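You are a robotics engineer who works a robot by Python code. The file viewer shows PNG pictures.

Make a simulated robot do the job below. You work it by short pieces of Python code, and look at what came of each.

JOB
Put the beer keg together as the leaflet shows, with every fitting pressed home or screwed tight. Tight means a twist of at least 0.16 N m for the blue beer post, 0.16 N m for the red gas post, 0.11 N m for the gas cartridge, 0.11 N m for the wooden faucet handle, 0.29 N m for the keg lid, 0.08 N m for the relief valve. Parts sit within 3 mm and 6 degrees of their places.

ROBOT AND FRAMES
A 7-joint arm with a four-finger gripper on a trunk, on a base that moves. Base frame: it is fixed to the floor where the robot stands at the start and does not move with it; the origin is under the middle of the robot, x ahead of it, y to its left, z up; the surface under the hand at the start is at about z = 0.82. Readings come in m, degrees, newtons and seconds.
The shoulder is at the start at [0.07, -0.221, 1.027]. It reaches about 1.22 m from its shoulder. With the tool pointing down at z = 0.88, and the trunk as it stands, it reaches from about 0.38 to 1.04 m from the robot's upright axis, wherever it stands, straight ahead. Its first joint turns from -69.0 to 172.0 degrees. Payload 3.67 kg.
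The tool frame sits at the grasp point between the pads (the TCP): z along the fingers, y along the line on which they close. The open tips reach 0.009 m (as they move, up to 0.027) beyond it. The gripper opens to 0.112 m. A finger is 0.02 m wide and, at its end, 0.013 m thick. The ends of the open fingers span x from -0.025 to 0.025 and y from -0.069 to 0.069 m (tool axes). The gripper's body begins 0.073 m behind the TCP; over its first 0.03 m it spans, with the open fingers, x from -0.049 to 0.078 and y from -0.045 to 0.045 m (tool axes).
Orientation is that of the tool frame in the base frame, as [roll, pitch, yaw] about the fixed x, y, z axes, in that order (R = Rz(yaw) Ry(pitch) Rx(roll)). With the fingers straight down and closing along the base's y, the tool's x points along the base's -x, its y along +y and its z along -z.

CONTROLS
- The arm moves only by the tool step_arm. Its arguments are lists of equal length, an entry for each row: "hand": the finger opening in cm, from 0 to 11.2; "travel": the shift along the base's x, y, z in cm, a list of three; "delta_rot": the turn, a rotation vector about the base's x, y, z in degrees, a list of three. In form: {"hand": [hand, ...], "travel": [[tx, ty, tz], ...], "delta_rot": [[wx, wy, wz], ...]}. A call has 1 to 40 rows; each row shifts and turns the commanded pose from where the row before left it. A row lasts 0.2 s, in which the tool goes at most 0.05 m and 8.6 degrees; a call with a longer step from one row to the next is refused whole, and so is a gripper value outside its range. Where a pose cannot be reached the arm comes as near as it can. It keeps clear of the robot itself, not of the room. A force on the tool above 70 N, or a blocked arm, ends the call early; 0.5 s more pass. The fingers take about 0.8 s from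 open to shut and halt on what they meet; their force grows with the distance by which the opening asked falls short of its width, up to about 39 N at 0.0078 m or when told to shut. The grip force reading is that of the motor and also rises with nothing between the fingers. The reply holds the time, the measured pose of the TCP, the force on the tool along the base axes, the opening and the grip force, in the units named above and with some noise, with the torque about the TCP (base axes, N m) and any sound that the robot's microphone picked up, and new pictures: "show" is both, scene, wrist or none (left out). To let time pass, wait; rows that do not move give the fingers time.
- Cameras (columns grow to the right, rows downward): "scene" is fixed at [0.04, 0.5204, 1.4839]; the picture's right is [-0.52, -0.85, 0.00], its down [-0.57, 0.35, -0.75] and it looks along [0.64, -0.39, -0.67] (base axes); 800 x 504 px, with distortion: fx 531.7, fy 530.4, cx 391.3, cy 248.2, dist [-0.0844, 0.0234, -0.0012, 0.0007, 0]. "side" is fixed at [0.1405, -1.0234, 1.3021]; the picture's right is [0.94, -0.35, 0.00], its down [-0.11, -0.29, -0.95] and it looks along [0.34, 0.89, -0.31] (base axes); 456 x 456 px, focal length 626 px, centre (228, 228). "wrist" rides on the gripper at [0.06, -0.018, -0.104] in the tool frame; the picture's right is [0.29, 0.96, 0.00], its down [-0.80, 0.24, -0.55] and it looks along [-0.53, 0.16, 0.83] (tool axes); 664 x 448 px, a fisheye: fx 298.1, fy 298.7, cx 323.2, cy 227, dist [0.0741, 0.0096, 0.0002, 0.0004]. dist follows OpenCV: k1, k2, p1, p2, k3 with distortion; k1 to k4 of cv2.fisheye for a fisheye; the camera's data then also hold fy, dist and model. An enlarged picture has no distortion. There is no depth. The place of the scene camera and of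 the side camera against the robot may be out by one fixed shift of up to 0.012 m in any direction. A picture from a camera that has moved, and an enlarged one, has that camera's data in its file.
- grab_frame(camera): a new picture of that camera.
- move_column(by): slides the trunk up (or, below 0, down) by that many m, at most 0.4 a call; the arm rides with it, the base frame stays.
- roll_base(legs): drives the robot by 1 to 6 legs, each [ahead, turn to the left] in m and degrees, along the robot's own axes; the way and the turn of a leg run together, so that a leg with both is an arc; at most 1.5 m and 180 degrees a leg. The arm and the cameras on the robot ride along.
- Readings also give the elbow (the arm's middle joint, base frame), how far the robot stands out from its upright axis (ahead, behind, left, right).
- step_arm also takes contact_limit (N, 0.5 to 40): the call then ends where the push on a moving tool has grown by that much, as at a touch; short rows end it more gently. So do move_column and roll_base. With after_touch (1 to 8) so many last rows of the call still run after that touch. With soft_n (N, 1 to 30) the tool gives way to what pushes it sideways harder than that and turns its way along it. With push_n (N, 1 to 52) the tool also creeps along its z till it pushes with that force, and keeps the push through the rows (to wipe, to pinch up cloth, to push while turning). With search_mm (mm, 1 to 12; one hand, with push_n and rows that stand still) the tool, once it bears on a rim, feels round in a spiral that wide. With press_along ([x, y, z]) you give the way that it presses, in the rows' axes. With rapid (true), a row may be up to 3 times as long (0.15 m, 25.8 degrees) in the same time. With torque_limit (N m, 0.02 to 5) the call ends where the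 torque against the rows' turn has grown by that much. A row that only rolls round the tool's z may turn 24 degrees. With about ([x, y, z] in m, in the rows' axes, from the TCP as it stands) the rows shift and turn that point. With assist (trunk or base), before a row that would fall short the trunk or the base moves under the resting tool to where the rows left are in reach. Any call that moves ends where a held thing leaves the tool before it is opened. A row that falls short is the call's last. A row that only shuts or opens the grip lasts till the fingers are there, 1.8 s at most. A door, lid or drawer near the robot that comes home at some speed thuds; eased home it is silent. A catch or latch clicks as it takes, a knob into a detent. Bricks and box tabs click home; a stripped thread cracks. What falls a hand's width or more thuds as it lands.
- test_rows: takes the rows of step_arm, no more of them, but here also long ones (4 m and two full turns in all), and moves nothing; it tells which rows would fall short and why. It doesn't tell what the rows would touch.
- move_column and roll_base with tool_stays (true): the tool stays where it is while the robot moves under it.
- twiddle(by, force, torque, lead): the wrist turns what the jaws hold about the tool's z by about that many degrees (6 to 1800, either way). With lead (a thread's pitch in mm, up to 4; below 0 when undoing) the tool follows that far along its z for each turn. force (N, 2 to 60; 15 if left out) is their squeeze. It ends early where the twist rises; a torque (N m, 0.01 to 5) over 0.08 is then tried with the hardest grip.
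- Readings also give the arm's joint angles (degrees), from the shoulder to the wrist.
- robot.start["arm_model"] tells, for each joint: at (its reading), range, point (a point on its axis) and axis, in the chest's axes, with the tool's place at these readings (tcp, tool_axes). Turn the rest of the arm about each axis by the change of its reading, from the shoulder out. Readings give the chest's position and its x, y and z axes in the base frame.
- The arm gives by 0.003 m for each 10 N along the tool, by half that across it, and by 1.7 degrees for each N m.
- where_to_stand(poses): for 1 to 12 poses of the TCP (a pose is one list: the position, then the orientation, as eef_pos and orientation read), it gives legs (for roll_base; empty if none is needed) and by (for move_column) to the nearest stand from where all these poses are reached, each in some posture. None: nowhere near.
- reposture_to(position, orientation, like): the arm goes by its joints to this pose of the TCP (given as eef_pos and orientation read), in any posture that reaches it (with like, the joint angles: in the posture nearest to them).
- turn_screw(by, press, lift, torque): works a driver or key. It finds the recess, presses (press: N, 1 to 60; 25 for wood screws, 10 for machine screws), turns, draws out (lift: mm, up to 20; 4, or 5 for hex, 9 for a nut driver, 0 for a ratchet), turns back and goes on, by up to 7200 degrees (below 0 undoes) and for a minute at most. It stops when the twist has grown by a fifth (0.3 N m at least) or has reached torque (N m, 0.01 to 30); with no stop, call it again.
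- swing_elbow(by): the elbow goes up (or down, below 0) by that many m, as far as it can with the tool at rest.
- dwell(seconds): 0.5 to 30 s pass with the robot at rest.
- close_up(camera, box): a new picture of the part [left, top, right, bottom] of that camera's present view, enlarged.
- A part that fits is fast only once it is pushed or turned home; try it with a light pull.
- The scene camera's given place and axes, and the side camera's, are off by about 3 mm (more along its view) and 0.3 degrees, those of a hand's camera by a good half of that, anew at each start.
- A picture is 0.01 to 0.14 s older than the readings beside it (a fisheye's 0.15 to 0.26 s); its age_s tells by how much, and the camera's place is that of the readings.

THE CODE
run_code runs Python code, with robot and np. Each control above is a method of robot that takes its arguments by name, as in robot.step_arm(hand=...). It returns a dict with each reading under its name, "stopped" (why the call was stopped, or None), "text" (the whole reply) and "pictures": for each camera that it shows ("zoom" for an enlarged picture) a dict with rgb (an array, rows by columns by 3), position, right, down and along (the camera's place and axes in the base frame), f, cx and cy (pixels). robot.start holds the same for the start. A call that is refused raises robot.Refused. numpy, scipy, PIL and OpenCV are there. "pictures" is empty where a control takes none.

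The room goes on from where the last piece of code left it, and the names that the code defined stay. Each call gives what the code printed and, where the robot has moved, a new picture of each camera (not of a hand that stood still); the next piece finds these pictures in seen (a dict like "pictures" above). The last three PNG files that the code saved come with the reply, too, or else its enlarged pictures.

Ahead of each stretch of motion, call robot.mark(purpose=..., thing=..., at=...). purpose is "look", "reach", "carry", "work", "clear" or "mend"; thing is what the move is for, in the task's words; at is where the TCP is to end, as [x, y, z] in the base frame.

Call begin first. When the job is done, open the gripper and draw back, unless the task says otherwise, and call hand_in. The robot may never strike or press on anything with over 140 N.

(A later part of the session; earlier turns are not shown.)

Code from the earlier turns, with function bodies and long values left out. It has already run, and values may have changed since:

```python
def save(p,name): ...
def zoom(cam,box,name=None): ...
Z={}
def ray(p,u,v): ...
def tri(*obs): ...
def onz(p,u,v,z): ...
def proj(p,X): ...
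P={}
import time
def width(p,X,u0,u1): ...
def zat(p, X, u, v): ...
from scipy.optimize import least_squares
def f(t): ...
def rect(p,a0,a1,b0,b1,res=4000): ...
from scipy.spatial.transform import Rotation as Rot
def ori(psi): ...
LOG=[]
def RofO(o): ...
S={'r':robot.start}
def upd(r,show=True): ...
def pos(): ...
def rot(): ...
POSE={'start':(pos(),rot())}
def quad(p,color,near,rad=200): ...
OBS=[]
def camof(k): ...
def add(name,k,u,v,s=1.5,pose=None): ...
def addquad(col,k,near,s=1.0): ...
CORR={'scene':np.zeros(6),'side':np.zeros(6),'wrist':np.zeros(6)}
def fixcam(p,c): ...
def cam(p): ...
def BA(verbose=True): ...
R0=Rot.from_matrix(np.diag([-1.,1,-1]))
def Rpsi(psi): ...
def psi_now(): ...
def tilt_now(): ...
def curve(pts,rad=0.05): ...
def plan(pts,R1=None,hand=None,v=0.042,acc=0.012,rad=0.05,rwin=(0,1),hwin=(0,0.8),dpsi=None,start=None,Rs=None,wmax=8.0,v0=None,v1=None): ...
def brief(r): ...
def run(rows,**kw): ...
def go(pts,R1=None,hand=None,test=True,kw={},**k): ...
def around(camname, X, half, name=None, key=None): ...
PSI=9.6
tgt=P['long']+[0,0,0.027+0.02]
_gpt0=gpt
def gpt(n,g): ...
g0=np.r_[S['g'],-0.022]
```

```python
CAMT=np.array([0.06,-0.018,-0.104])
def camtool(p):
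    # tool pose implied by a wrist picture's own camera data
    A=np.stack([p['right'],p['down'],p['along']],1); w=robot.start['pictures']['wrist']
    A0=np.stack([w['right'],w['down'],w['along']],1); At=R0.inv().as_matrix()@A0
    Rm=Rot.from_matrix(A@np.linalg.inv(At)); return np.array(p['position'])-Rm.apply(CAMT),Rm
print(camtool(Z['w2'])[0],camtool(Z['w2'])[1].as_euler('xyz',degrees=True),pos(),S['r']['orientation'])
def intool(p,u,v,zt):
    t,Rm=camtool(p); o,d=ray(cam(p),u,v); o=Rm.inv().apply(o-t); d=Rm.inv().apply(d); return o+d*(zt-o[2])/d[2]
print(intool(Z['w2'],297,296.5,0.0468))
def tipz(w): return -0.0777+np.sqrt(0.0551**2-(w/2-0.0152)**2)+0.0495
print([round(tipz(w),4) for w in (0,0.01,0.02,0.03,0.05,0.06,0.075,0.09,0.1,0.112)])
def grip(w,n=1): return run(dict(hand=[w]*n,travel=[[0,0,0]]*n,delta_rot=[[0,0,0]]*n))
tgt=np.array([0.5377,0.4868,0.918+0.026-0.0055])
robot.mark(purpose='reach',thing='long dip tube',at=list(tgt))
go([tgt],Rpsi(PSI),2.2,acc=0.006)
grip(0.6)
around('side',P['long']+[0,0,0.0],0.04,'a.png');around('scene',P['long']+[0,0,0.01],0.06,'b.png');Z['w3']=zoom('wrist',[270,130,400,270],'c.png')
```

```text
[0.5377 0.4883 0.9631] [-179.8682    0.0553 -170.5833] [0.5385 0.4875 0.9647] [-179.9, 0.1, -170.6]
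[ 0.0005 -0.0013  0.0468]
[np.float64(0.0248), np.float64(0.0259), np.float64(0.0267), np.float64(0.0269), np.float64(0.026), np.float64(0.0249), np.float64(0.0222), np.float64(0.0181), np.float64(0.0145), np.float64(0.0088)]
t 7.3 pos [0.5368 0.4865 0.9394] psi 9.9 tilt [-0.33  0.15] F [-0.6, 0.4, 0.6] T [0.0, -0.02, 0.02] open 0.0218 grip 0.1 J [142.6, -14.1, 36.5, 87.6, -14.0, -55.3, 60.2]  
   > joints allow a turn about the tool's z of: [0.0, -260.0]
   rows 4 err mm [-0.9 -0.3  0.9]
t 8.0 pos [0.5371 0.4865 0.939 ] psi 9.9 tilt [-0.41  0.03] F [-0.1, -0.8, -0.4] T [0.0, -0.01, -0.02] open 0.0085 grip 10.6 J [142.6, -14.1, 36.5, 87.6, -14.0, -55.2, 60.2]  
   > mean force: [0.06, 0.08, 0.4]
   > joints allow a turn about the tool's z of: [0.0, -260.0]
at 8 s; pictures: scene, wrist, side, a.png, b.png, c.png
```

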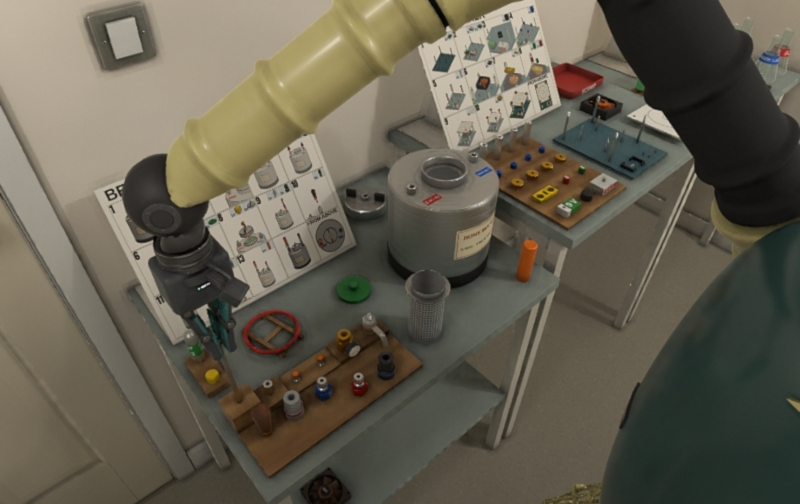

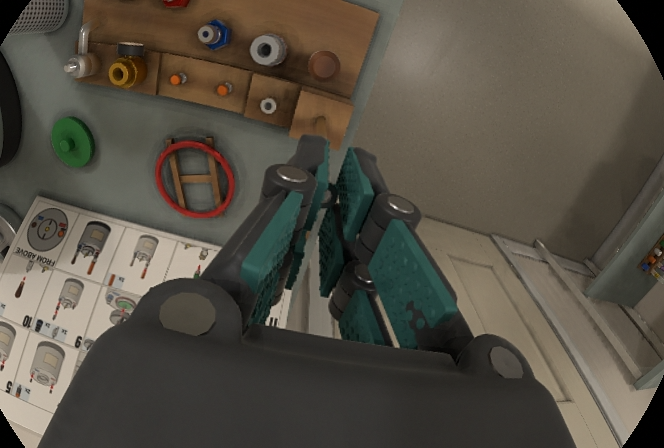

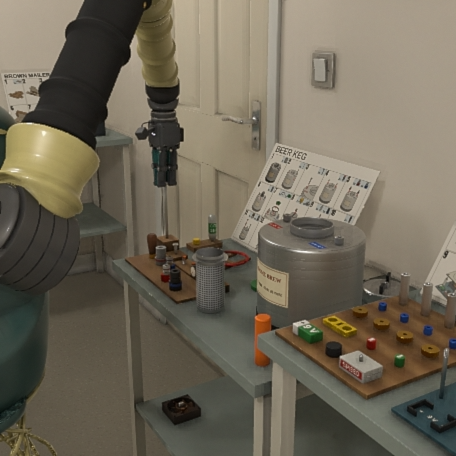

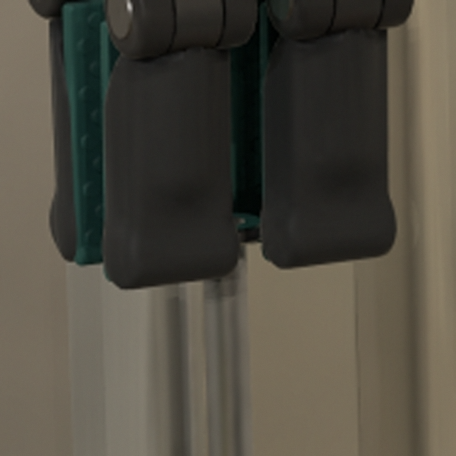

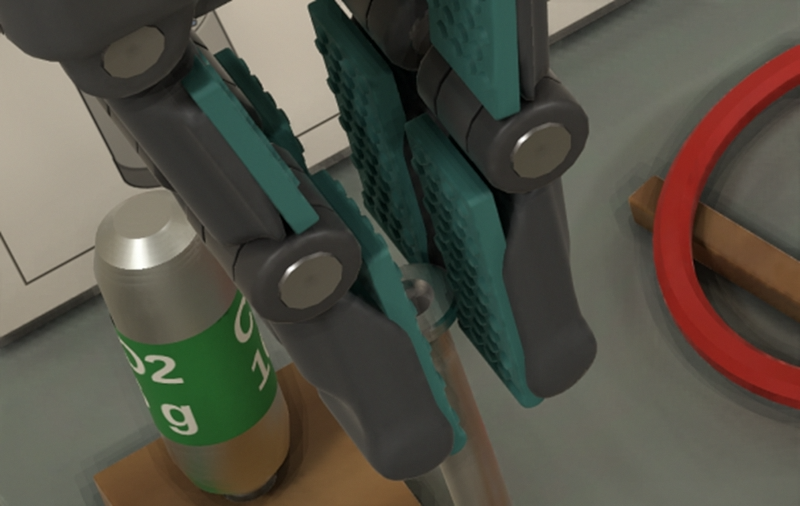

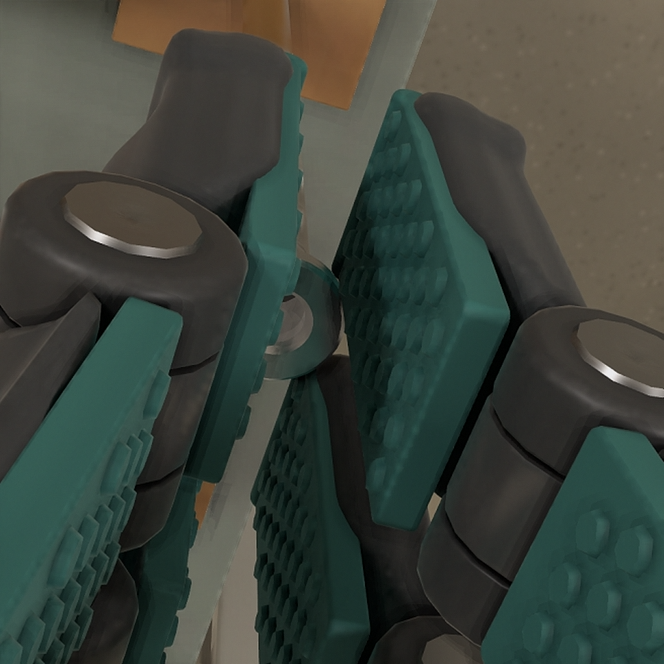

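```python
S['p']=np.array([0.5373,0.4866,0.9388]); S['R']=Rot.from_rotvec([0.05,0.25,0],degrees=True)*Rpsi(9.8)
print('est tilt',np.degrees(S['R'].apply([0,0,1])[:2]))
def pos(): return S['p'].copy()
def rot(): return S['R']
def meas(): return np.array(S['r']['eef_pos']),RofO(S['r']['orientation'])
def fuse(pp,Rp,K):
    m,Rm=meas(); e=m-pp; er=(Rm*Rp.inv()).as_rotvec(degrees=True)
    k=np.where(abs(e)>0.0022,1.0,K); S['p']=pp+k*e
    k=np.where(abs(er)>0.7,1.0,K); S['R']=Rot.from_rotvec(k*er,degrees=True)*Rp
    return e,er
def run(rows,**kw):
    n=len(rows['hand'])
    for i in range(0,n,40):
        part={k:v[i:i+40] for k,v in rows.items()}
        d=np.sum(part['travel'],0)/100; Rp=rot()
        for w in part['delta_rot']: Rp=Rot.from_rotvec(w,degrees=True)*Rp
        pp=pos()+d
        r=upd(robot.step_arm(**part,**kw),False); S['hand']=part['hand'][-1]
        e,er=fuse(pp,Rp,0.8 if (r['stopped'] or 'push_n' in kw or 'soft_n' in kw) else (0.45 if np.linalg.norm(d)>0.1 else 0.25))
        if r['stopped']: break
    brief(r); print('   est',pos(),'innov mm',(e*1000).round(1),'deg',er.round(2)); return r
robot.mark(purpose='carry',thing='long dip tube',at=[0.7151,-0.0803,0.96])
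p=pos()
r=go([p+[0,0,0.07]],None,None,v=0.025,acc=0.008,v1=0.02) if False else None
r=go([p+[0,0,0.16],[0.62,0.25,1.19],[0.7151,-0.0803,1.19],[0.7151,-0.0803,1.160]],Rpsi(PSI),None,rad=[0.09,0.12,0.04],acc=0.008,rwin=(0.2,0.9))
B=P['beerport']
around('side',B+[0,0,0.015],0.035,'a.png','h1s');around('scene',B+[0,0,0.015],0.05,'b.png','h1c');around('side',B+[0,0,0.12],0.14,'c.png','h1s2');
```

```text
est tilt [-0.25  0.05]
t 13.5 pos [ 0.7147 -0.0782  1.1606] psi 9.6 tilt [0.04 0.05] F [0.2, -0.4, -0.3] T [0.04, 0.02, 0.03] open 0.0085 grip 9.7 J [167.2, 46.2, 27.3, 104.9, -46.7, -86.8, 44.9]  
   > joints allow a turn about the tool's z of: [130.0, -230.0]
   est [ 0.7149 -0.0794  1.1603] innov mm [-0.4  2.1  0.6] deg [ 0.12 -0.08 -0.1 ]
   rows 23 err mm [-0.2  0.9  0.3]
at 14 s; pictures: scene, wrist, side, a.png, b.png, c.png
```

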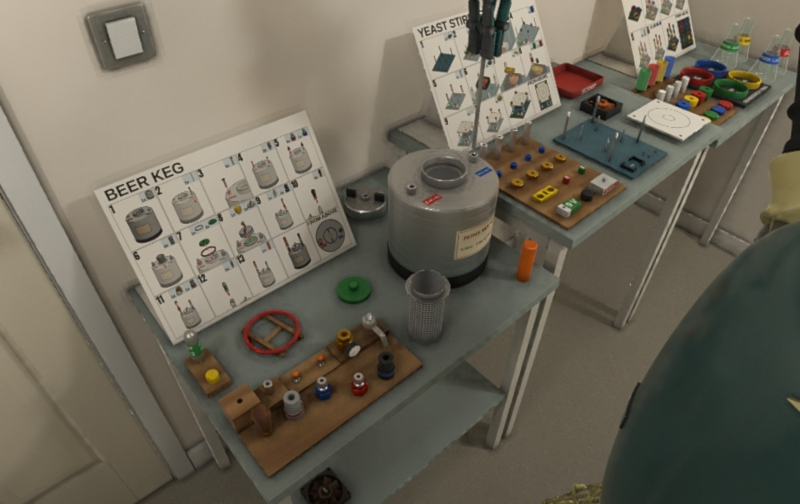

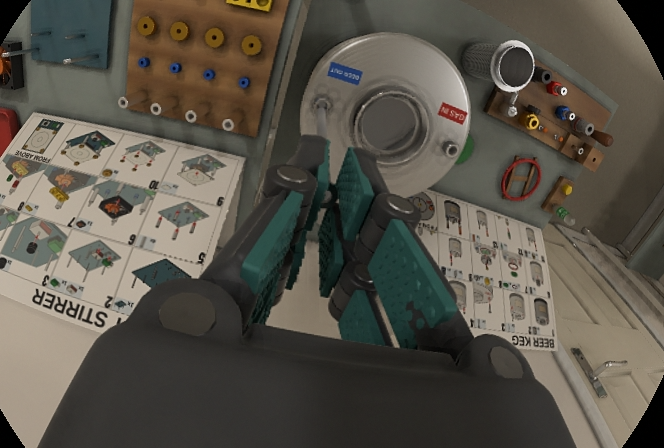

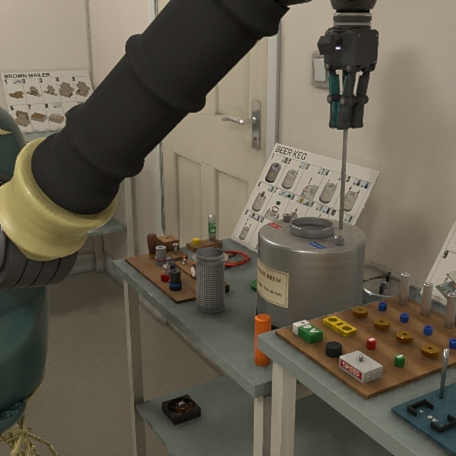

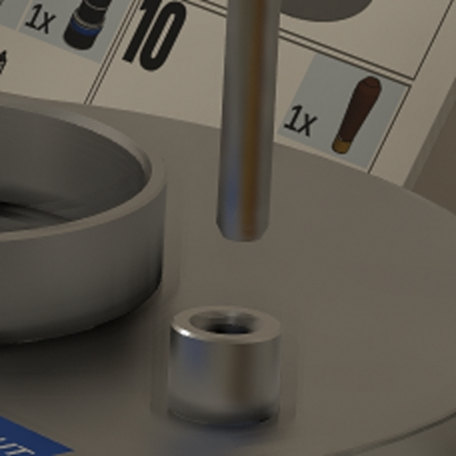

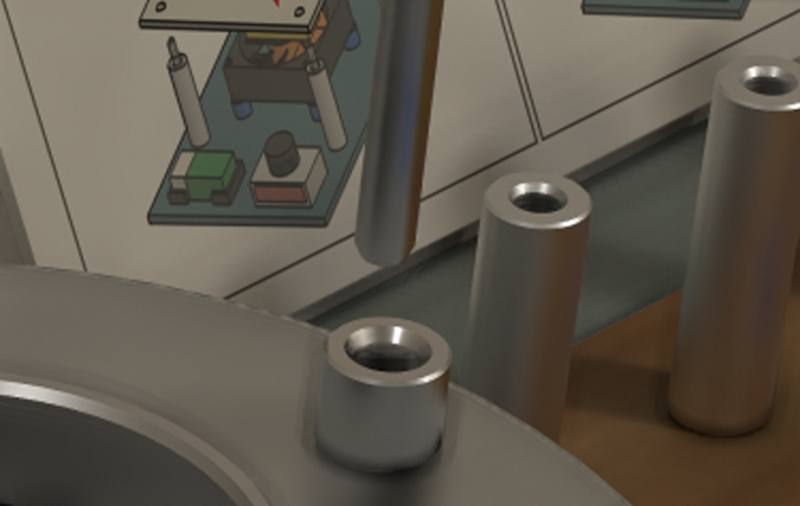

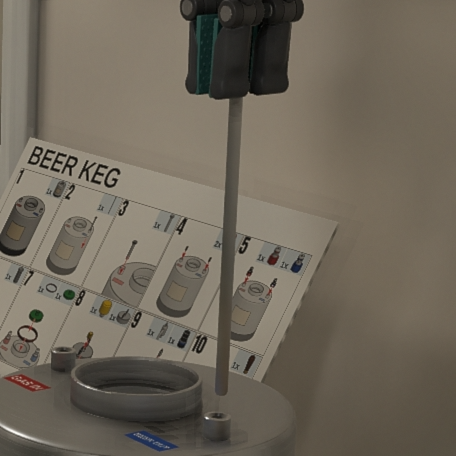

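```python
def T2(ks,us,kc,uc):
    X,e=tri((cam(ks),*us),(cam(kc),*uc)); return X,round(e[0]*1000,2)
tip,e1=T2('h1s',(241.5,233),'h1c',(383,248)); port,e2=T2('h1s',(226,322),'h1c',(389,346))
print(tip,e1,port,e2,(tip-port)*1000, 'tip-tcp',tip-pos())
Z['h1w']=zoom('wrist',[290,70,360,140],'a.png')
Z['h1c2']=zoom('scene',[440,0,530,100],'b.png')
print(proj(cam('h1w'),[tip,port]))
print(proj(cam('h1s2'),[pos()+[0,0,-0.035],tip]),proj(cam('h1c2'),[pos()+[0,0,-0.05],pos()+[0,0,-0.1]]))
```

```text
[ 0.7176 -0.0796  0.9475] 0.1 [ 0.7152 -0.0805  0.9336] 0.04 [ 2.4392  0.9506 13.8967] tip-tcp [ 0.0027 -0.0002 -0.2127]
[[291.652  400.8039]
 [294.1459 354.6816]]
[[233.6113 108.7592]
 [221.0899 393.4606]] [[390.4657 343.4316]
 [374.1806 475.7254]]
at 14 s; pictures: a.png, b.png
```

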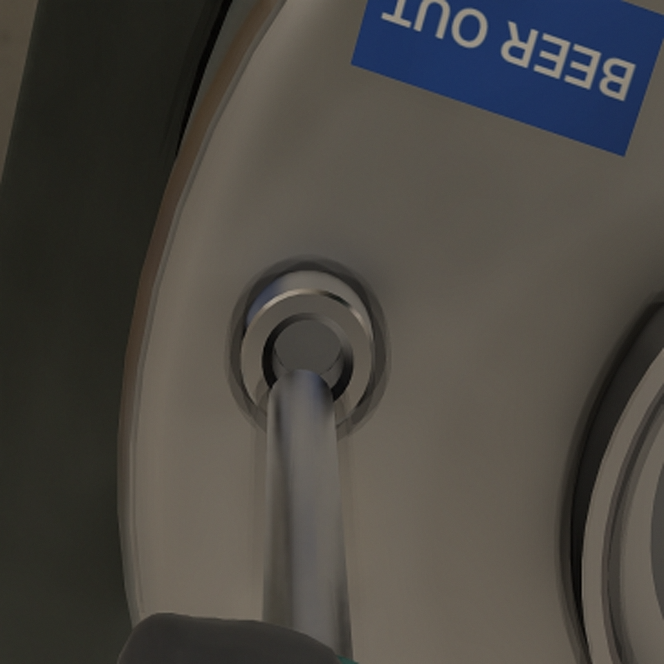

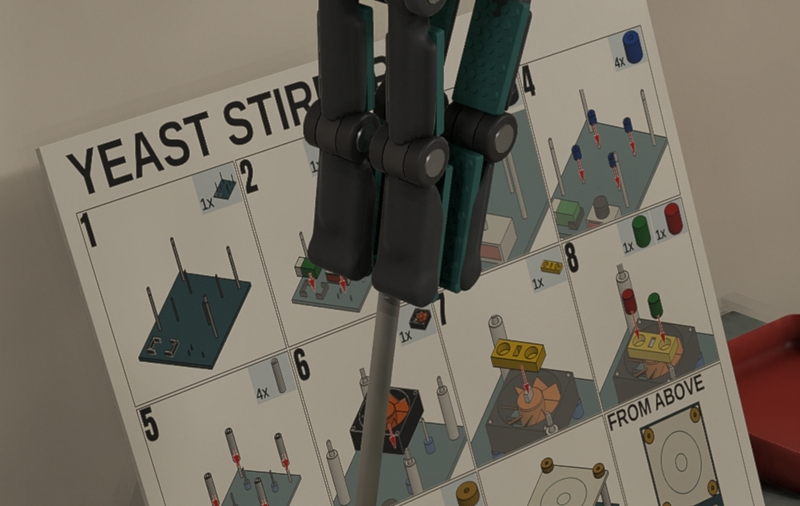

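```python
def cline(k,v,u0,half):
    im=Z[k]['rgb'].astype(float); row=im[v-2:v+3].mean(0); g=np.linalg.norm(np.gradient(row,axis=0),axis=1)
    a=int(u0-half); l=a-4+np.argmax(g[a-4:a+4]); b=int(u0+half); r_=b-3+np.argmax(g[b-3:b+5])
    def sub(i): 
        d=g[i-1]-2*g[i]+g[i+1]; return i+0.5*(g[i-1]-g[i+1])/d
    return (sub(l)+sub(r_))/2,sub(r_)-sub(l)
Z['h1s3']=around('side',pos()+[0,0,-0.02],0.06,'a.png')
for v in (110,130): print(cline('h1s2',v,235,6))
for v in (320,340,480): print(cline('h1c2',v,386-(v-320)*0.115,10))
def axis_pt(obs,z):
    # obs: list of (key,(u,v),(u2,v2)) image lines of an axis; point of the axis at height z
    A=[];b=[]
    for k,a,c in obs:
        o,d1=ray(cam(k),*a); _,d2=ray(cam(k),*c); n=np.cross(d1,d2); n/=np.linalg.norm(n)
        A.append(n[:2]); b.append(n@o-n[2]*z)
    return np.r_[np.linalg.lstsq(np.array(A),np.array(b),rcond=None)[0],z]
ob=[('h1s2',(cline('h1s2',110,235,6)[0],110),tuple(proj(cam('h1s2'),tip)[0])),('h1c2',(cline('h1c2',320,386,10)[0],320),tuple(proj(cam('h1c2'),tip)[0]))]
top=axis_pt(ob,pos()[2]-0.021); print(top,tip,pos(),camtool(Z['h1w'])[0])
```

```text
(np.float64(235.0185454944691), np.float64(13.09747384272444))
(np.float64(233.99844448941013), np.float64(13.121930124271643))
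(np.float64(386.4043817756346), np.float64(22.788547797488604))
(np.float64(384.02823357187657), np.float64(22.483788074704535))
(np.float64(367.913221197327), np.float64(21.33585847859547))
[ 0.7168 -0.0777  1.1393] [ 0.7176 -0.0796  0.9475] [ 0.7149 -0.0794  1.1603] [ 0.7151 -0.0773  1.1598]
at 14 s; pictures: a.png
```

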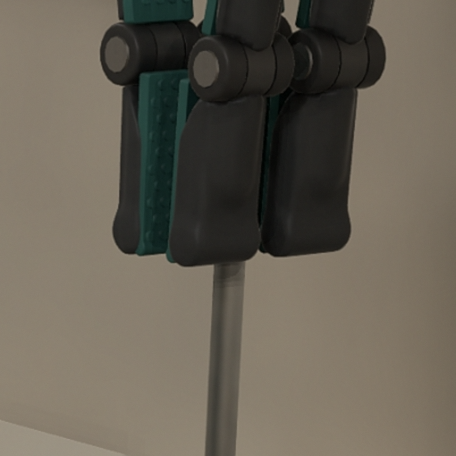

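```python
S['p']=np.array([0.7149,-0.0779,1.1602])
p=pos()
a=p+[-0.0024,-0.001,-0.009]; b=a+[0,0,-0.02]; c=np.r_[p[:2]+[-0.0016,-0.0028],0.9615]
robot.mark(purpose='carry',thing='long dip tube',at=list(c))
r=go([a,b,c],None,None,rad=0.002,v=0.02,acc=0.003,v0=0.003,kw=dict(contact_limit=5))
around('side',B+[0,0,0.015],0.035,'a.png','h2s');around('scene',B+[0,0,0.015],0.05,'b.png','h2c');
```

```text
t 22.1 pos [ 0.7138 -0.0814  0.9629] psi 9.5 tilt [0.06 0.08] F [1.7, 0.2, 0.5] T [0.04, -0.08, 0.01] open 0.0082 grip 9.5 J [150.4, 60.2, 35.1, 117.2, -66.2, -79.9, 56.7]  
   > joints allow a turn about the tool's z of: [200.0, -230.0]
   est [ 0.7135 -0.081   0.9621] innov mm [ 0.5 -0.7  1.4] deg [ 0.06 -0.05 -0.06]
   rows 16 err mm [ 0.2 -0.3  0.6]
at 22 s; pictures: scene, wrist, side, a.png, b.png
```

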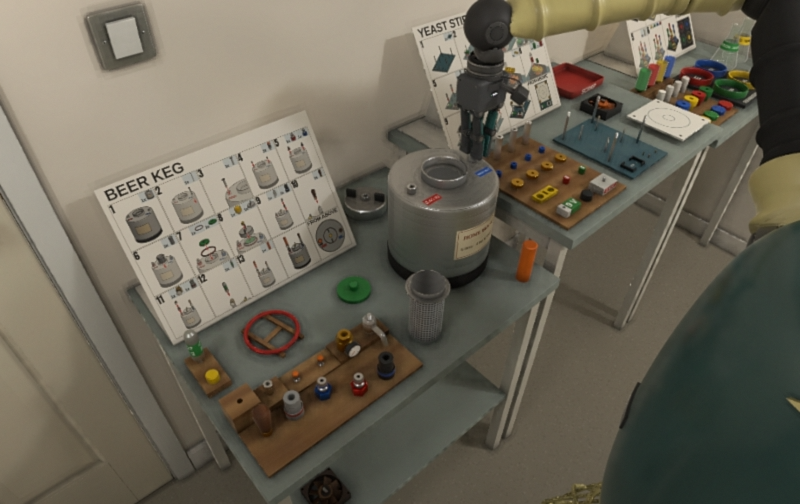

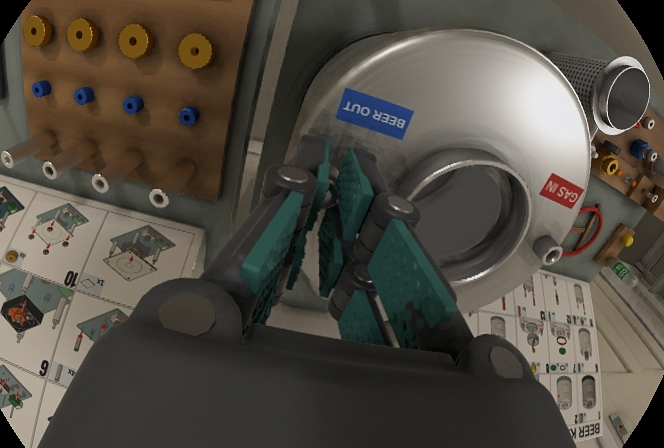

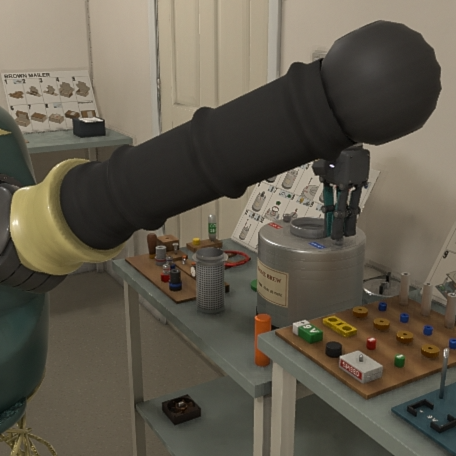

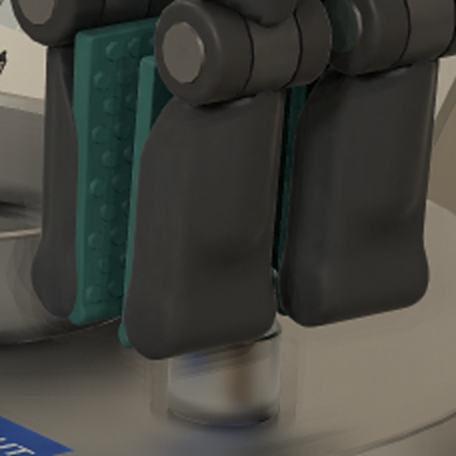

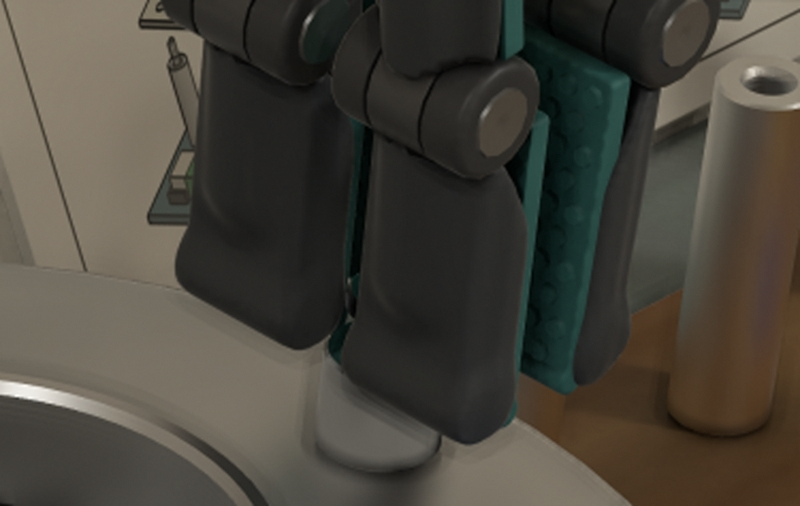

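```python
def knuck(sg,w): return np.array([0.0252,sg*(w/2+0.0131),tipz(w)-0.0495])
def tcp_cam(obs,w,Rm=None):
    Rm=rot() if Rm is None else Rm
    def f(x): return np.concatenate([proj(cam(k),x+Rm.apply(knuck(sg,w)))[0]-uv for k,sg,uv in obs])
    s=least_squares(f,pos(),x_scale=0.001); return s.x,s.fun.round(1)
print(tcp_cam([('h2s',-1,(179,52)),('h2c',1,(503,123)),('h2c',-1,(683,30))],0.0082), meas()[0], camtool(seen['wrist'])[0])
Z['w4a']=zoom('wrist',[490,160,600,280],'a.png'); Z['w4b']=zoom('wrist',[320,70,430,160])
POSE['p4']=(pos(),rot())
robot.mark(purpose='clear',thing='long dip tube',at=list(pos()+[0,0,0.04]))
grip(2.0)
around('side',B+[0,0,0.015],0.035,'b.png');Z['w4c']=zoom('wrist',[280,130,380,230],'c.png')
```

```text
(array([ 0.7133, -0.0812,  0.9622]), array([ 0.5, -0.7, -1.3, -1.2,  1.5,  1.9])) [ 0.7138 -0.0814  0.9629] [ 0.7138 -0.0807  0.9611]
t 22.7 pos [ 0.7122 -0.0823  0.9625] psi 9.5 tilt [0.06 0.09] F [0.1, -0.5, 1.0] T [-0.01, -0.05, 0.01] open 0.0203 grip 0.0 J [150.4, 60.2, 35.1, 117.2, -66.2, -79.9, 56.7]  
   > mean force: [0.67, 0.36, -0.05]
   > joints allow a turn about the tool's z of: [200.0, -230.0]
   est [ 0.7132 -0.0813  0.9622] innov mm [-1.3 -1.3  0.4] deg [ 0.03 -0.02 -0.03]
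at 23 s; pictures: scene, wrist, side, a.png, b.png, c.png
```

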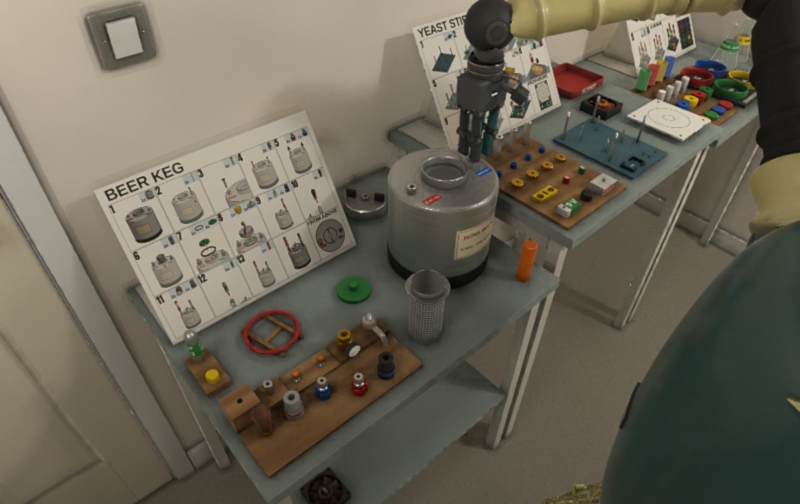

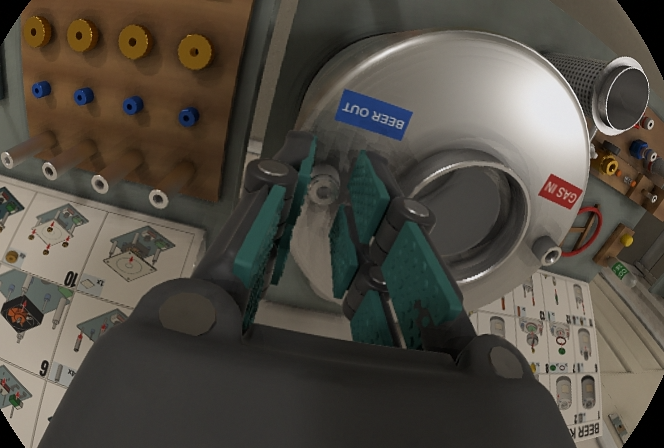

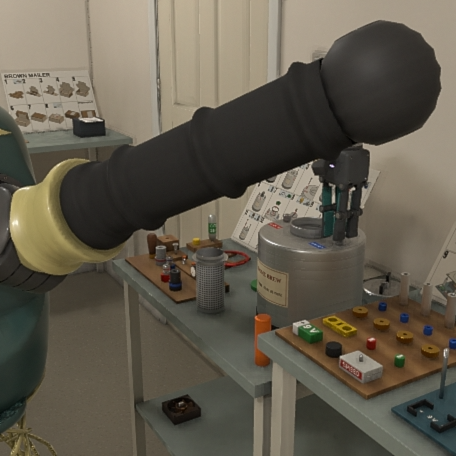

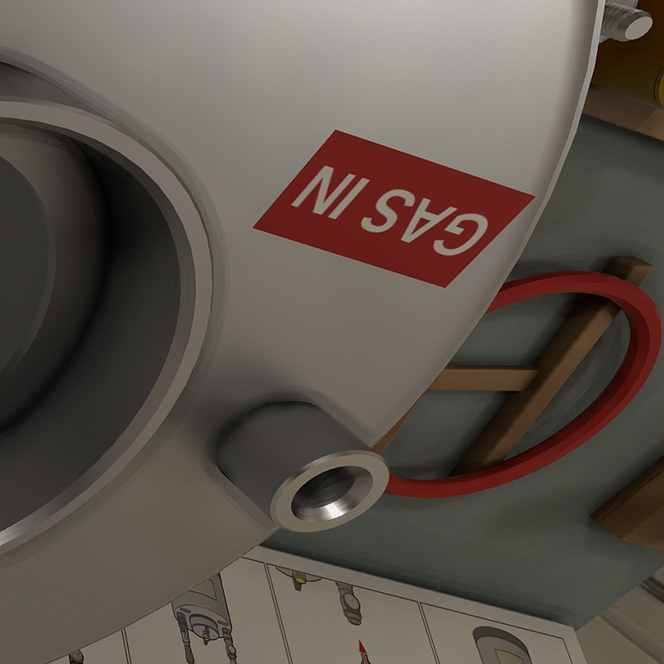

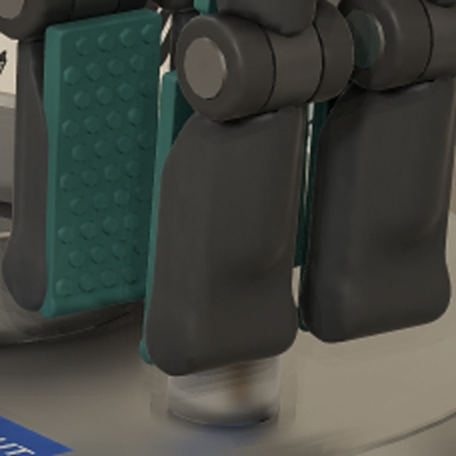

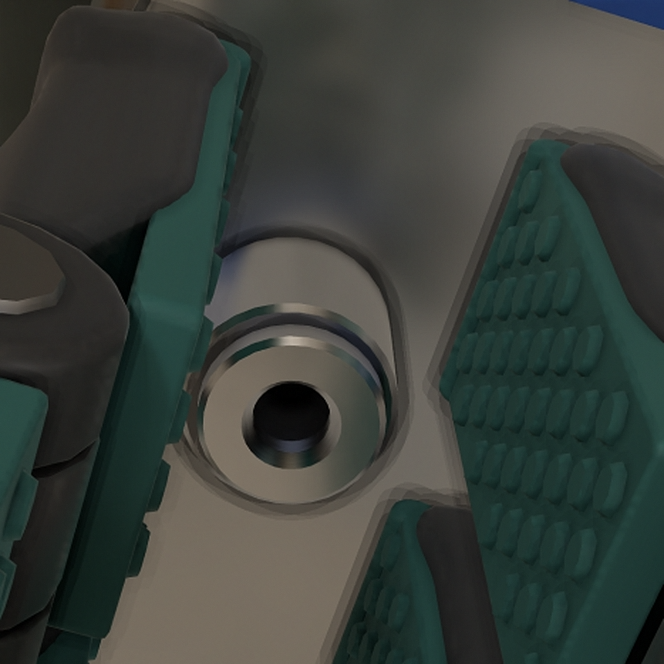

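```python
w_=robot.start['pictures']['wrist']; AT=R0.inv().as_matrix()@np.stack([w_['right'],w_['down'],w_['along']],1)
U_,_,V_=np.linalg.svd(AT); AT=U_@V_
def avgpose(ps,Rs): return np.mean(ps,0),Rot.concatenate(Rs).mean(),len(ps)
def lg(i): return np.array(LOG[i]['eef_pos']),RofO(LOG[i]['orientation'])
print([l['time'] for l in LOG])
STA={}
def mkst(name,logs,wk):
    L=list(logs)+[camtool(Z[k] if isinstance(k,str) else k) for k in wk]; STA[name]=avgpose([a for a,b in L],[b for a,b in L])
mkst('start',[POSE['start']],['w0_keg']); mkst('p1',[lg(0)],['w1_beer']); mkst('p2',[lg(1)],['w2']); mkst('p3',[lg(4)],['h1w']); mkst('p4',[lg(5),lg(6)],['w4a','w4c'])
STK={}
for k in Z:
    if k.startswith('w0'): STK[k]='start'
    if k.startswith('w1'): STK[k]='p1'
    if k.startswith('w2'): STK[k]='p2'
    if k=='h1w': STK[k]='p3'
    if k.startswith('w4'): STK[k]='p4'
def wcam(p,t,Rm,c=None):
    q=dict(p); q['position']=t+Rm.apply(CAMT); A=Rm.as_matrix()@AT; q['right'],q['down'],q['along']=A.T
    return fixcam(q,CORR['wrist'] if c is None else c)
_gpt1=gpt
def gpt(n,g):
    if n.startswith('kw'):
        sg={'+':1,'-':-1}[n[2]]; w=float(n[3:]); y=g[4]-(0.112-w)/2
        L2=(g[4]-g[1])**2+(g[5]-g[2])**2
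        return np.array([g[3],sg*y,g[2]+np.sqrt(L2-(y-g[1])**2)])
    if n.startswith('k3'): return gpt('kw'+n[2]+'0.03',g)
    return _gpt1(n,g)
def BA(verbose=True):
    names=sorted({o[0] for o in OBS if not o[0].startswith('g:')})
    names=[n for n in names if len({tuple(np.round(Z[o[2]]['position'],3)) for o in OBS if o[0]==n})>1]
    pk=sorted(STA); X0=np.array([P[n] if n in P else tri(*[(Z[o[2]],*o[3]) for o in OBS if o[0]==n])[0] for n in names]); ng=len(g0)
    keys=sorted({o[2] for o in OBS}); by={k:[o for o in OBS if o[2]==k and (o[5] or o[0] in names)] for k in keys}; keys=[k for k in keys if by[k]]
    def unpack(x):
        i=18+ng; a=i+6*len(pk)
        return {'scene':x[:6],'side':x[6:12],'wrist':x[12:18]},x[18:i],x[i:a].reshape(-1,6),x[a:].reshape(-1,3)
    def res(x,det=False):
        C,g,dp,X=unpack(x); out=[];info=[]
        T={k:(STA[k][0]+dp[i,:3],Rot.from_rotvec(dp[i,3:])*STA[k][1]) for i,k in enumerate(pk)}
        for k in keys:
            c=by[k][0][1]; q=wcam(Z[k],*T[STK[k]],C[c]) if c=='wrist' else fixcam(Z[k],C[c])
            Xw=[T[o[5]][0]+T[o[5]][1].apply(gpt(o[0][2:],g)) if o[5] else X[names.index(o[0])] for o in by[k]]
            E=proj(q,Xw)-np.array([o[3] for o in by[k]]); out.append((E/np.array([o[4] for o in by[k]])[:,None]).ravel())
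            if det: info+=[(o[0],k,e) for o,e in zip(by[k],E)]
        if det: return info
        for c in('scene','side'): out+=[C[c][:3]/np.array([0.005,0.005,0.009]),C[c][3:]/np.radians(0.3)]
        out+=[C['wrist'][:3]/0.0017,C['wrist'][3:]/np.radians(0.2),(g-g0)/0.02]
        for i,k in enumerate(pk): n=np.sqrt(STA[k][2]); out+=[dp[i,:3]/0.0008*n,dp[i,3:]/np.radians(0.1)*n]
        return np.concatenate(out)
    x0=np.r_[CORR['scene'],CORR['side'],CORR['wrist'],S['g'],np.zeros(6*len(pk)),X0.ravel()]
    s=least_squares(res,x0,x_scale=0.001,loss='soft_l1',f_scale=2,max_nfev=12)
    C,g,dp,X=unpack(s.x); CORR.update({k:v.copy() for k,v in C.items()}); S['g']=g
    sd=unpack(np.sqrt(np.diag(np.linalg.inv(s.jac.T@s.jac))))
    for n,x,e in zip(names,X,sd[3]):
        P[n]=x
        if verbose and n[:2] not in('bB','bF','rB','rF'): print(n,x,(e*1000).round(1))
    for c in C: print(c,(C[c][:3]*1000).round(1),np.degrees(C[c][3:]).round(2))
    S['T']={k:(STA[k][0]+dp[i,:3],Rot.from_rotvec(dp[i,3:])*STA[k][1]) for i,k in enumerate(pk)}
    print('g',g,'cost',s.cost,len(s.fun))
    for i,k in enumerate(pk): print(k,S['T'][k][0],(dp[i,:3]*1000).round(1),np.degrees(dp[i,3:]).round(2))
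    print([(n,k,e.round(1).tolist()) for n,k,e in res(s.x,True) if np.linalg.norm(e)>3.5])
addquad('r','w4a',(392,208)); addquad('b','w4b',(330,330))
add('gasport','w4a',330,494,2); add('fau','w4a',639,27,2.5)
add('beerport','h1w',307.5,360,2); add('beerport','h1s',226,322,1.5); add('beerport','h1c',389,346,1.5)
for k,n,uv,st in [('h2s','kw-0.0082',(179,52),'p4'),('h2c','kw+0.0082',(503,123),'p4'),('h2c','kw-0.0082',(683,30),'p4'),
  ('h1s3','kw+0.0085',(116,54),'p3'),('h1s3','kw-0.0085',(205,69),'p3'),('h1c2','kw+0.0085',(434,162),'p3'),('h1c2','kw-0.0085',(503,139),'p3')]:
    add('g:'+n,k,*uv,1.5,st)
t0=time.time();BA();print(time.time()-t0)
def rel(p,u,v,zt):
    o,d=ray(wcam(p,np.zeros(3),Rot.identity()),u,v); return o+d*(zt-o[2])/d[2]
print('flange seated in tool',rel(Z['w4c'],291,425,0.9622-0.9356),' held flange',rel(Z['w3'],284,325,0.021))
```

```text
[1.9, 6.1, 7.3, 8.0, 13.5, 22.1, 22.7]
r w4a [0.6519 0.0633 0.918 ] [[251.9, 227.3], [335.0, 129.1], [535.3, 196.1], [444.7, 287.4]]
b w4b [ 0.6747 -0.0713  0.918 ] [[146.5, 188.9], [544.4, 322.1], [463.5, 501.0], [85.9, 383.7]]
basket [0.5385 0.1417 0.8485] [1.1 1.1 1.2]
beerport [ 0.7147 -0.0803  0.9334] [0.5 0.4 0.5]
black [0.4912 0.2519 0.7718] [0.8 0.8 1. ]
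blue [0.5089 0.3605 0.7652] [0.8 0.7 1.1]
boardcorner [0.4765 0.1868 0.7244] [1.1 1.  1.1]
cap [0.6927 0.2059 0.742 ] [1.9 1.6 2.3]
cart [0.6735 0.5171 0.809 ] [2.4 1.3 2.8]
fau [0.5807 0.2321 0.7799] [0.7 0.6 0.7]
gasport [0.687  0.0815 0.9328] [0.5 0.5 0.6]
gray [0.5017 0.4155 0.772 ] [0.8 0.7 1.2]
handle [0.4921 0.4676 0.79  ] [0.9 0.9 1.8]
lidboss [0.9204 0.0532 0.7548] [1.  0.7 1.1]
long [0.5379 0.4868 0.9173] [0.7 0.6 0.8]
pop1 [0.5545 0.3887 0.7485] [0.9 0.8 1.7]
pop2 [0.5625 0.3391 0.7485] [1.  0.9 1.6]
red [0.4855 0.3067 0.7652] [0.8 0.7 1. ]
reg [0.5714 0.2877 0.7705] [0.8 0.6 0.8]
short [0.5464 0.4377 0.7671] [0.8 0.7 1.2]
sleeve [ 0.5513 -0.1079  0.8105] [1.1 1.2 1.3]
yellow [0.6236 0.5083 0.7484] [1.5 1.2 2.1]
scene [ 5.7 -1.2 -2.1] [-0.22 -0.27 -0.3 ]
side [ -1.1  -3.2 -10.5] [-0.04 -0.03 -0.05]
wrist [-0.7 -1.6 -0.4] [-0.01  0.07 -0.14]
g [ 0.0255  0.0283 -0.078   0.0256  0.0691 -0.0404  0.019   0.0417 -0.1296 -0.0878  0.025   0.0048 -0.022 ] cost 48.016827433168615 379
p1 [ 0.7323 -0.0463  1.0495] [-1.  -0.7  0.1] [-0.09  0.07 -0.01]
p2 [0.5384 0.4882 0.9638] [ 0.4  0.3 -0.1] [ 0.03 -0.1   0.15]
p3 [ 0.7153 -0.0783  1.16  ] [ 0.4 -0.5 -0.2] [-0.08  0.03 -0.  ]
p4 [ 0.7134 -0.0811  0.9621] [0.1 0.1 0.1] [ 0.03 -0.   -0.01]
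start [ 0.6453 -0.3498  1.0489] [-0.1  0.7 -0.2] [ 0.03 -0.01 -0.02]
[('g:piv-', 'g0', [0.2, -3.7]), ('g:kn+', 'g0', [-3.6, 3.2]), ('g:kn-', 'g2c', [1.6, 6.0]), ('g:pad-o', 'g2s', [-0.3, -4.1]), ('handle', 'p0', [-4.9, -1.4])]
2.7513511180877686
flange seated in tool [-0.0023  0.0006  0.0266]  held flange [-0.0013  0.001   0.021 ]
at 23 s; pictures: none, as the robot has not moved
```

```python
def wc(k): return wcam(Z[k],*S['T'][STK[k]])
ex=Rpsi(PSI).apply([-1,0,0]); ey=Rpsi(PSI).apply([0,1,0])
def loc(X,O): d=np.array(X)-O; return (np.array([d@ex,d@ey,d[2]])*1000).round(1)
c1,_=tri((wc('w2a'),479,422),(cam('p0'),484,312)); c2,_=tri((wc('w2a'),432,605),(cam('p0'),429,241))
print('long block corners rel short',loc(c1,P['short']),loc(c2,P['short']))
c1,_=tri((wc('w2a'),306,364),(cam('p0'),588,270)); print('short block corner rel pop1',loc(c1,P['pop1']))
print('gray',loc(P['gray'],P['short']),'handle',loc(P['handle'],P['short']))
print('keg yaw',np.degrees(np.arctan2(-(P['gasport']-P['beerport'])[0],(P['gasport']-P['beerport'])[1])))
S['p']=S['T']['p4'][0].copy()
tgt=P['short']+[0,0,0.0267+0.012]
robot.mark(purpose='reach',thing='short gas tube',at=list(P['short']+[0,0,0.0205]))
p=pos()
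r=go([p+[0,0,0.05],[0.66,0.12,1.01],np.r_[tgt[:2],0.89],tgt],Rpsi(PSI),None,rad=[0.03,0.1,0.06])
Z['w5']=zoom('wrist',[280,130,380,230],'a.png')
around('scene',P['short']+[0,0,0.025],0.07,'b.png','g5c');around('side',P['short']+[0,0,0.025],0.055,'c.png','g5s');
```

```text
long block corners rel short [-26.1  26.4   5.2] [24.7 25.2 -3.6]
short block corner rel pop1 [-23.3  27.8   2.8]
gray [-47.8 -14.5   5. ] handle [-48.5  38.5  22.9]
keg yaw 9.738606843897408
t 27.8 pos [0.5453 0.4363 0.8068] psi 9.6 tilt [0.04 0.05] F [-0.6, -0.3, -0.6] T [-0.03, -0.03, 0.01] open 0.0201 grip 0.0 J [122.4, 1.9, 51.3, 96.6, -54.9, -54.9, 87.1]  
   > joints allow a turn about the tool's z of: [110.0, -270.0]
   est [0.5459 0.4371 0.8063] innov mm [-1.1 -1.4  1. ] deg [ 0.12 -0.08 -0.1 ]
   rows 19 err mm [-0.5 -0.6  0.5]
at 28 s; pictures: scene, wrist, side, a.png, b.png, c.png
```

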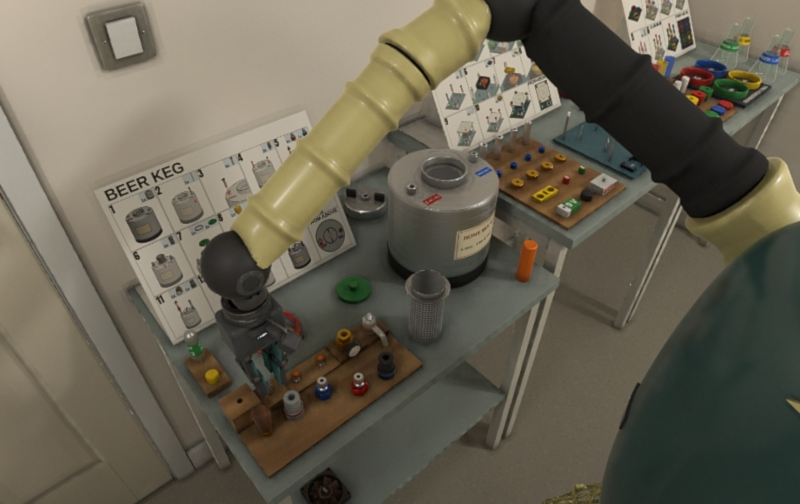

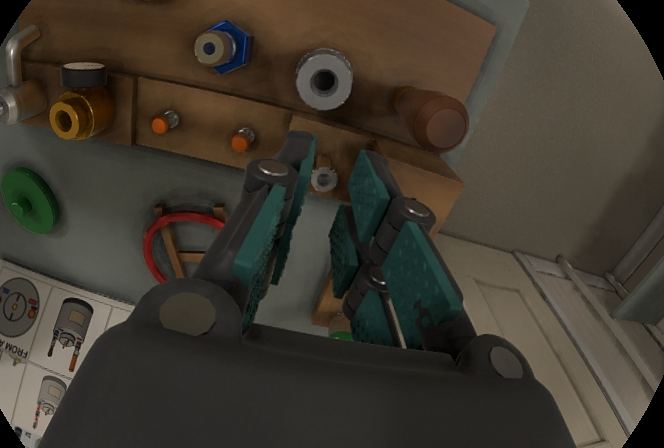

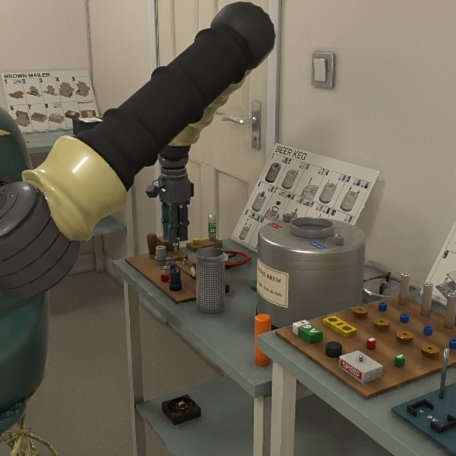

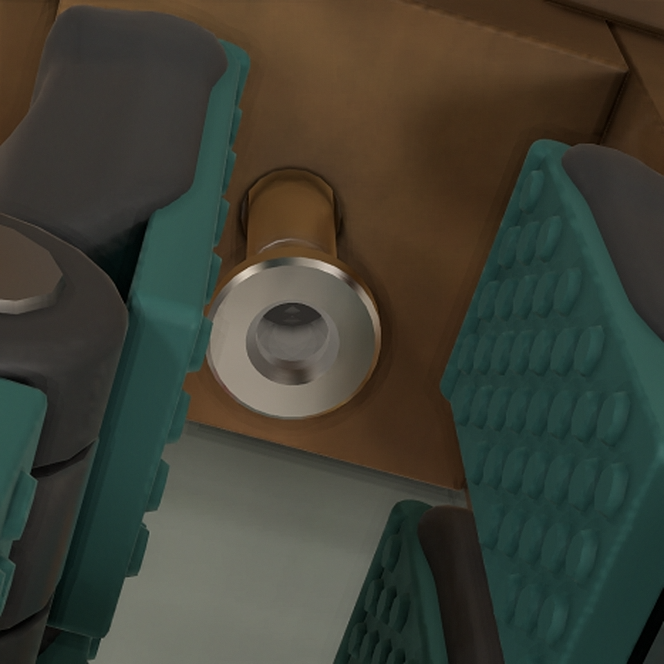

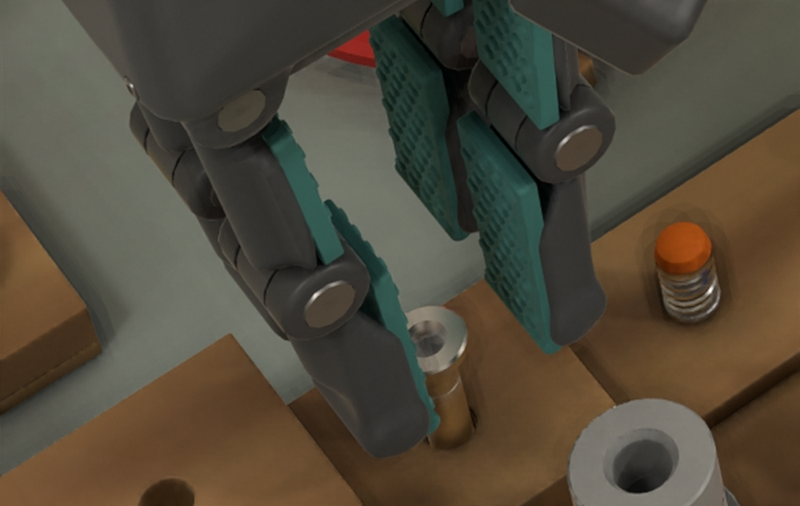

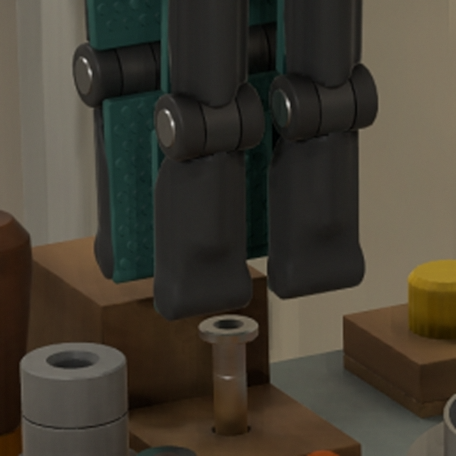

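```python
t,e=tcp_cam([('g5s',1,(83,76)),('g5s',-1,(166,127)),('g5c',1,(329,305)),('g5c',-1,(578,149))],0.0201)
X,e2=T2('g5s',(228,324),'g5c',(431,336)); print(t,e,X,e2,'offset',(X-t)*1000)
print('wrist',rel(Z['w5'],293,342,t[2]-X[2]), camtool(Z['w5'])[0])
Z['w5a']=zoom('wrist',[140,85,270,175],'a.png');Z['w5b']=zoom('wrist',[180,5,365,125],'b.png');Z['w5c']=zoom('wrist',[0,15,140,160],'c.png')
mkst('p5',[lg(-1)],['w5'])
for k in('w5','w5a','w5b','w5c'): STK[k]='p5'
for k,n,uv in [('g5s','kw+0.0201',(83,76)),('g5s','kw-0.0201',(166,127)),('g5c','kw+0.0201',(329,305)),('g5c','kw-0.0201',(578,149)),('g5c','piv+',(241,111))]: add('g:'+n,k,*uv,1.5,'p5')
add('short','w5',293,342,2);add('short','g5s',228,324,1.5);add('short','g5c',431,336,1.5);add('gray','g5c',644,460,2);add('gray','g5s',72,358,1.5);add('pop1','g5c',683,242,2.5)
```

```text
[0.5452 0.4368 0.8057] [-0.6  0.7 -1.5  1.   0.7 -1.1 -1.4 -0.6] [0.5458 0.4369 0.7678] 0.2 offset [  0.5465   0.1606 -37.9623]
wrist [-0.0007  0.0003  0.038 ] [0.5463 0.437  0.8063]
at 28 s; pictures: a.png, b.png, c.png
```

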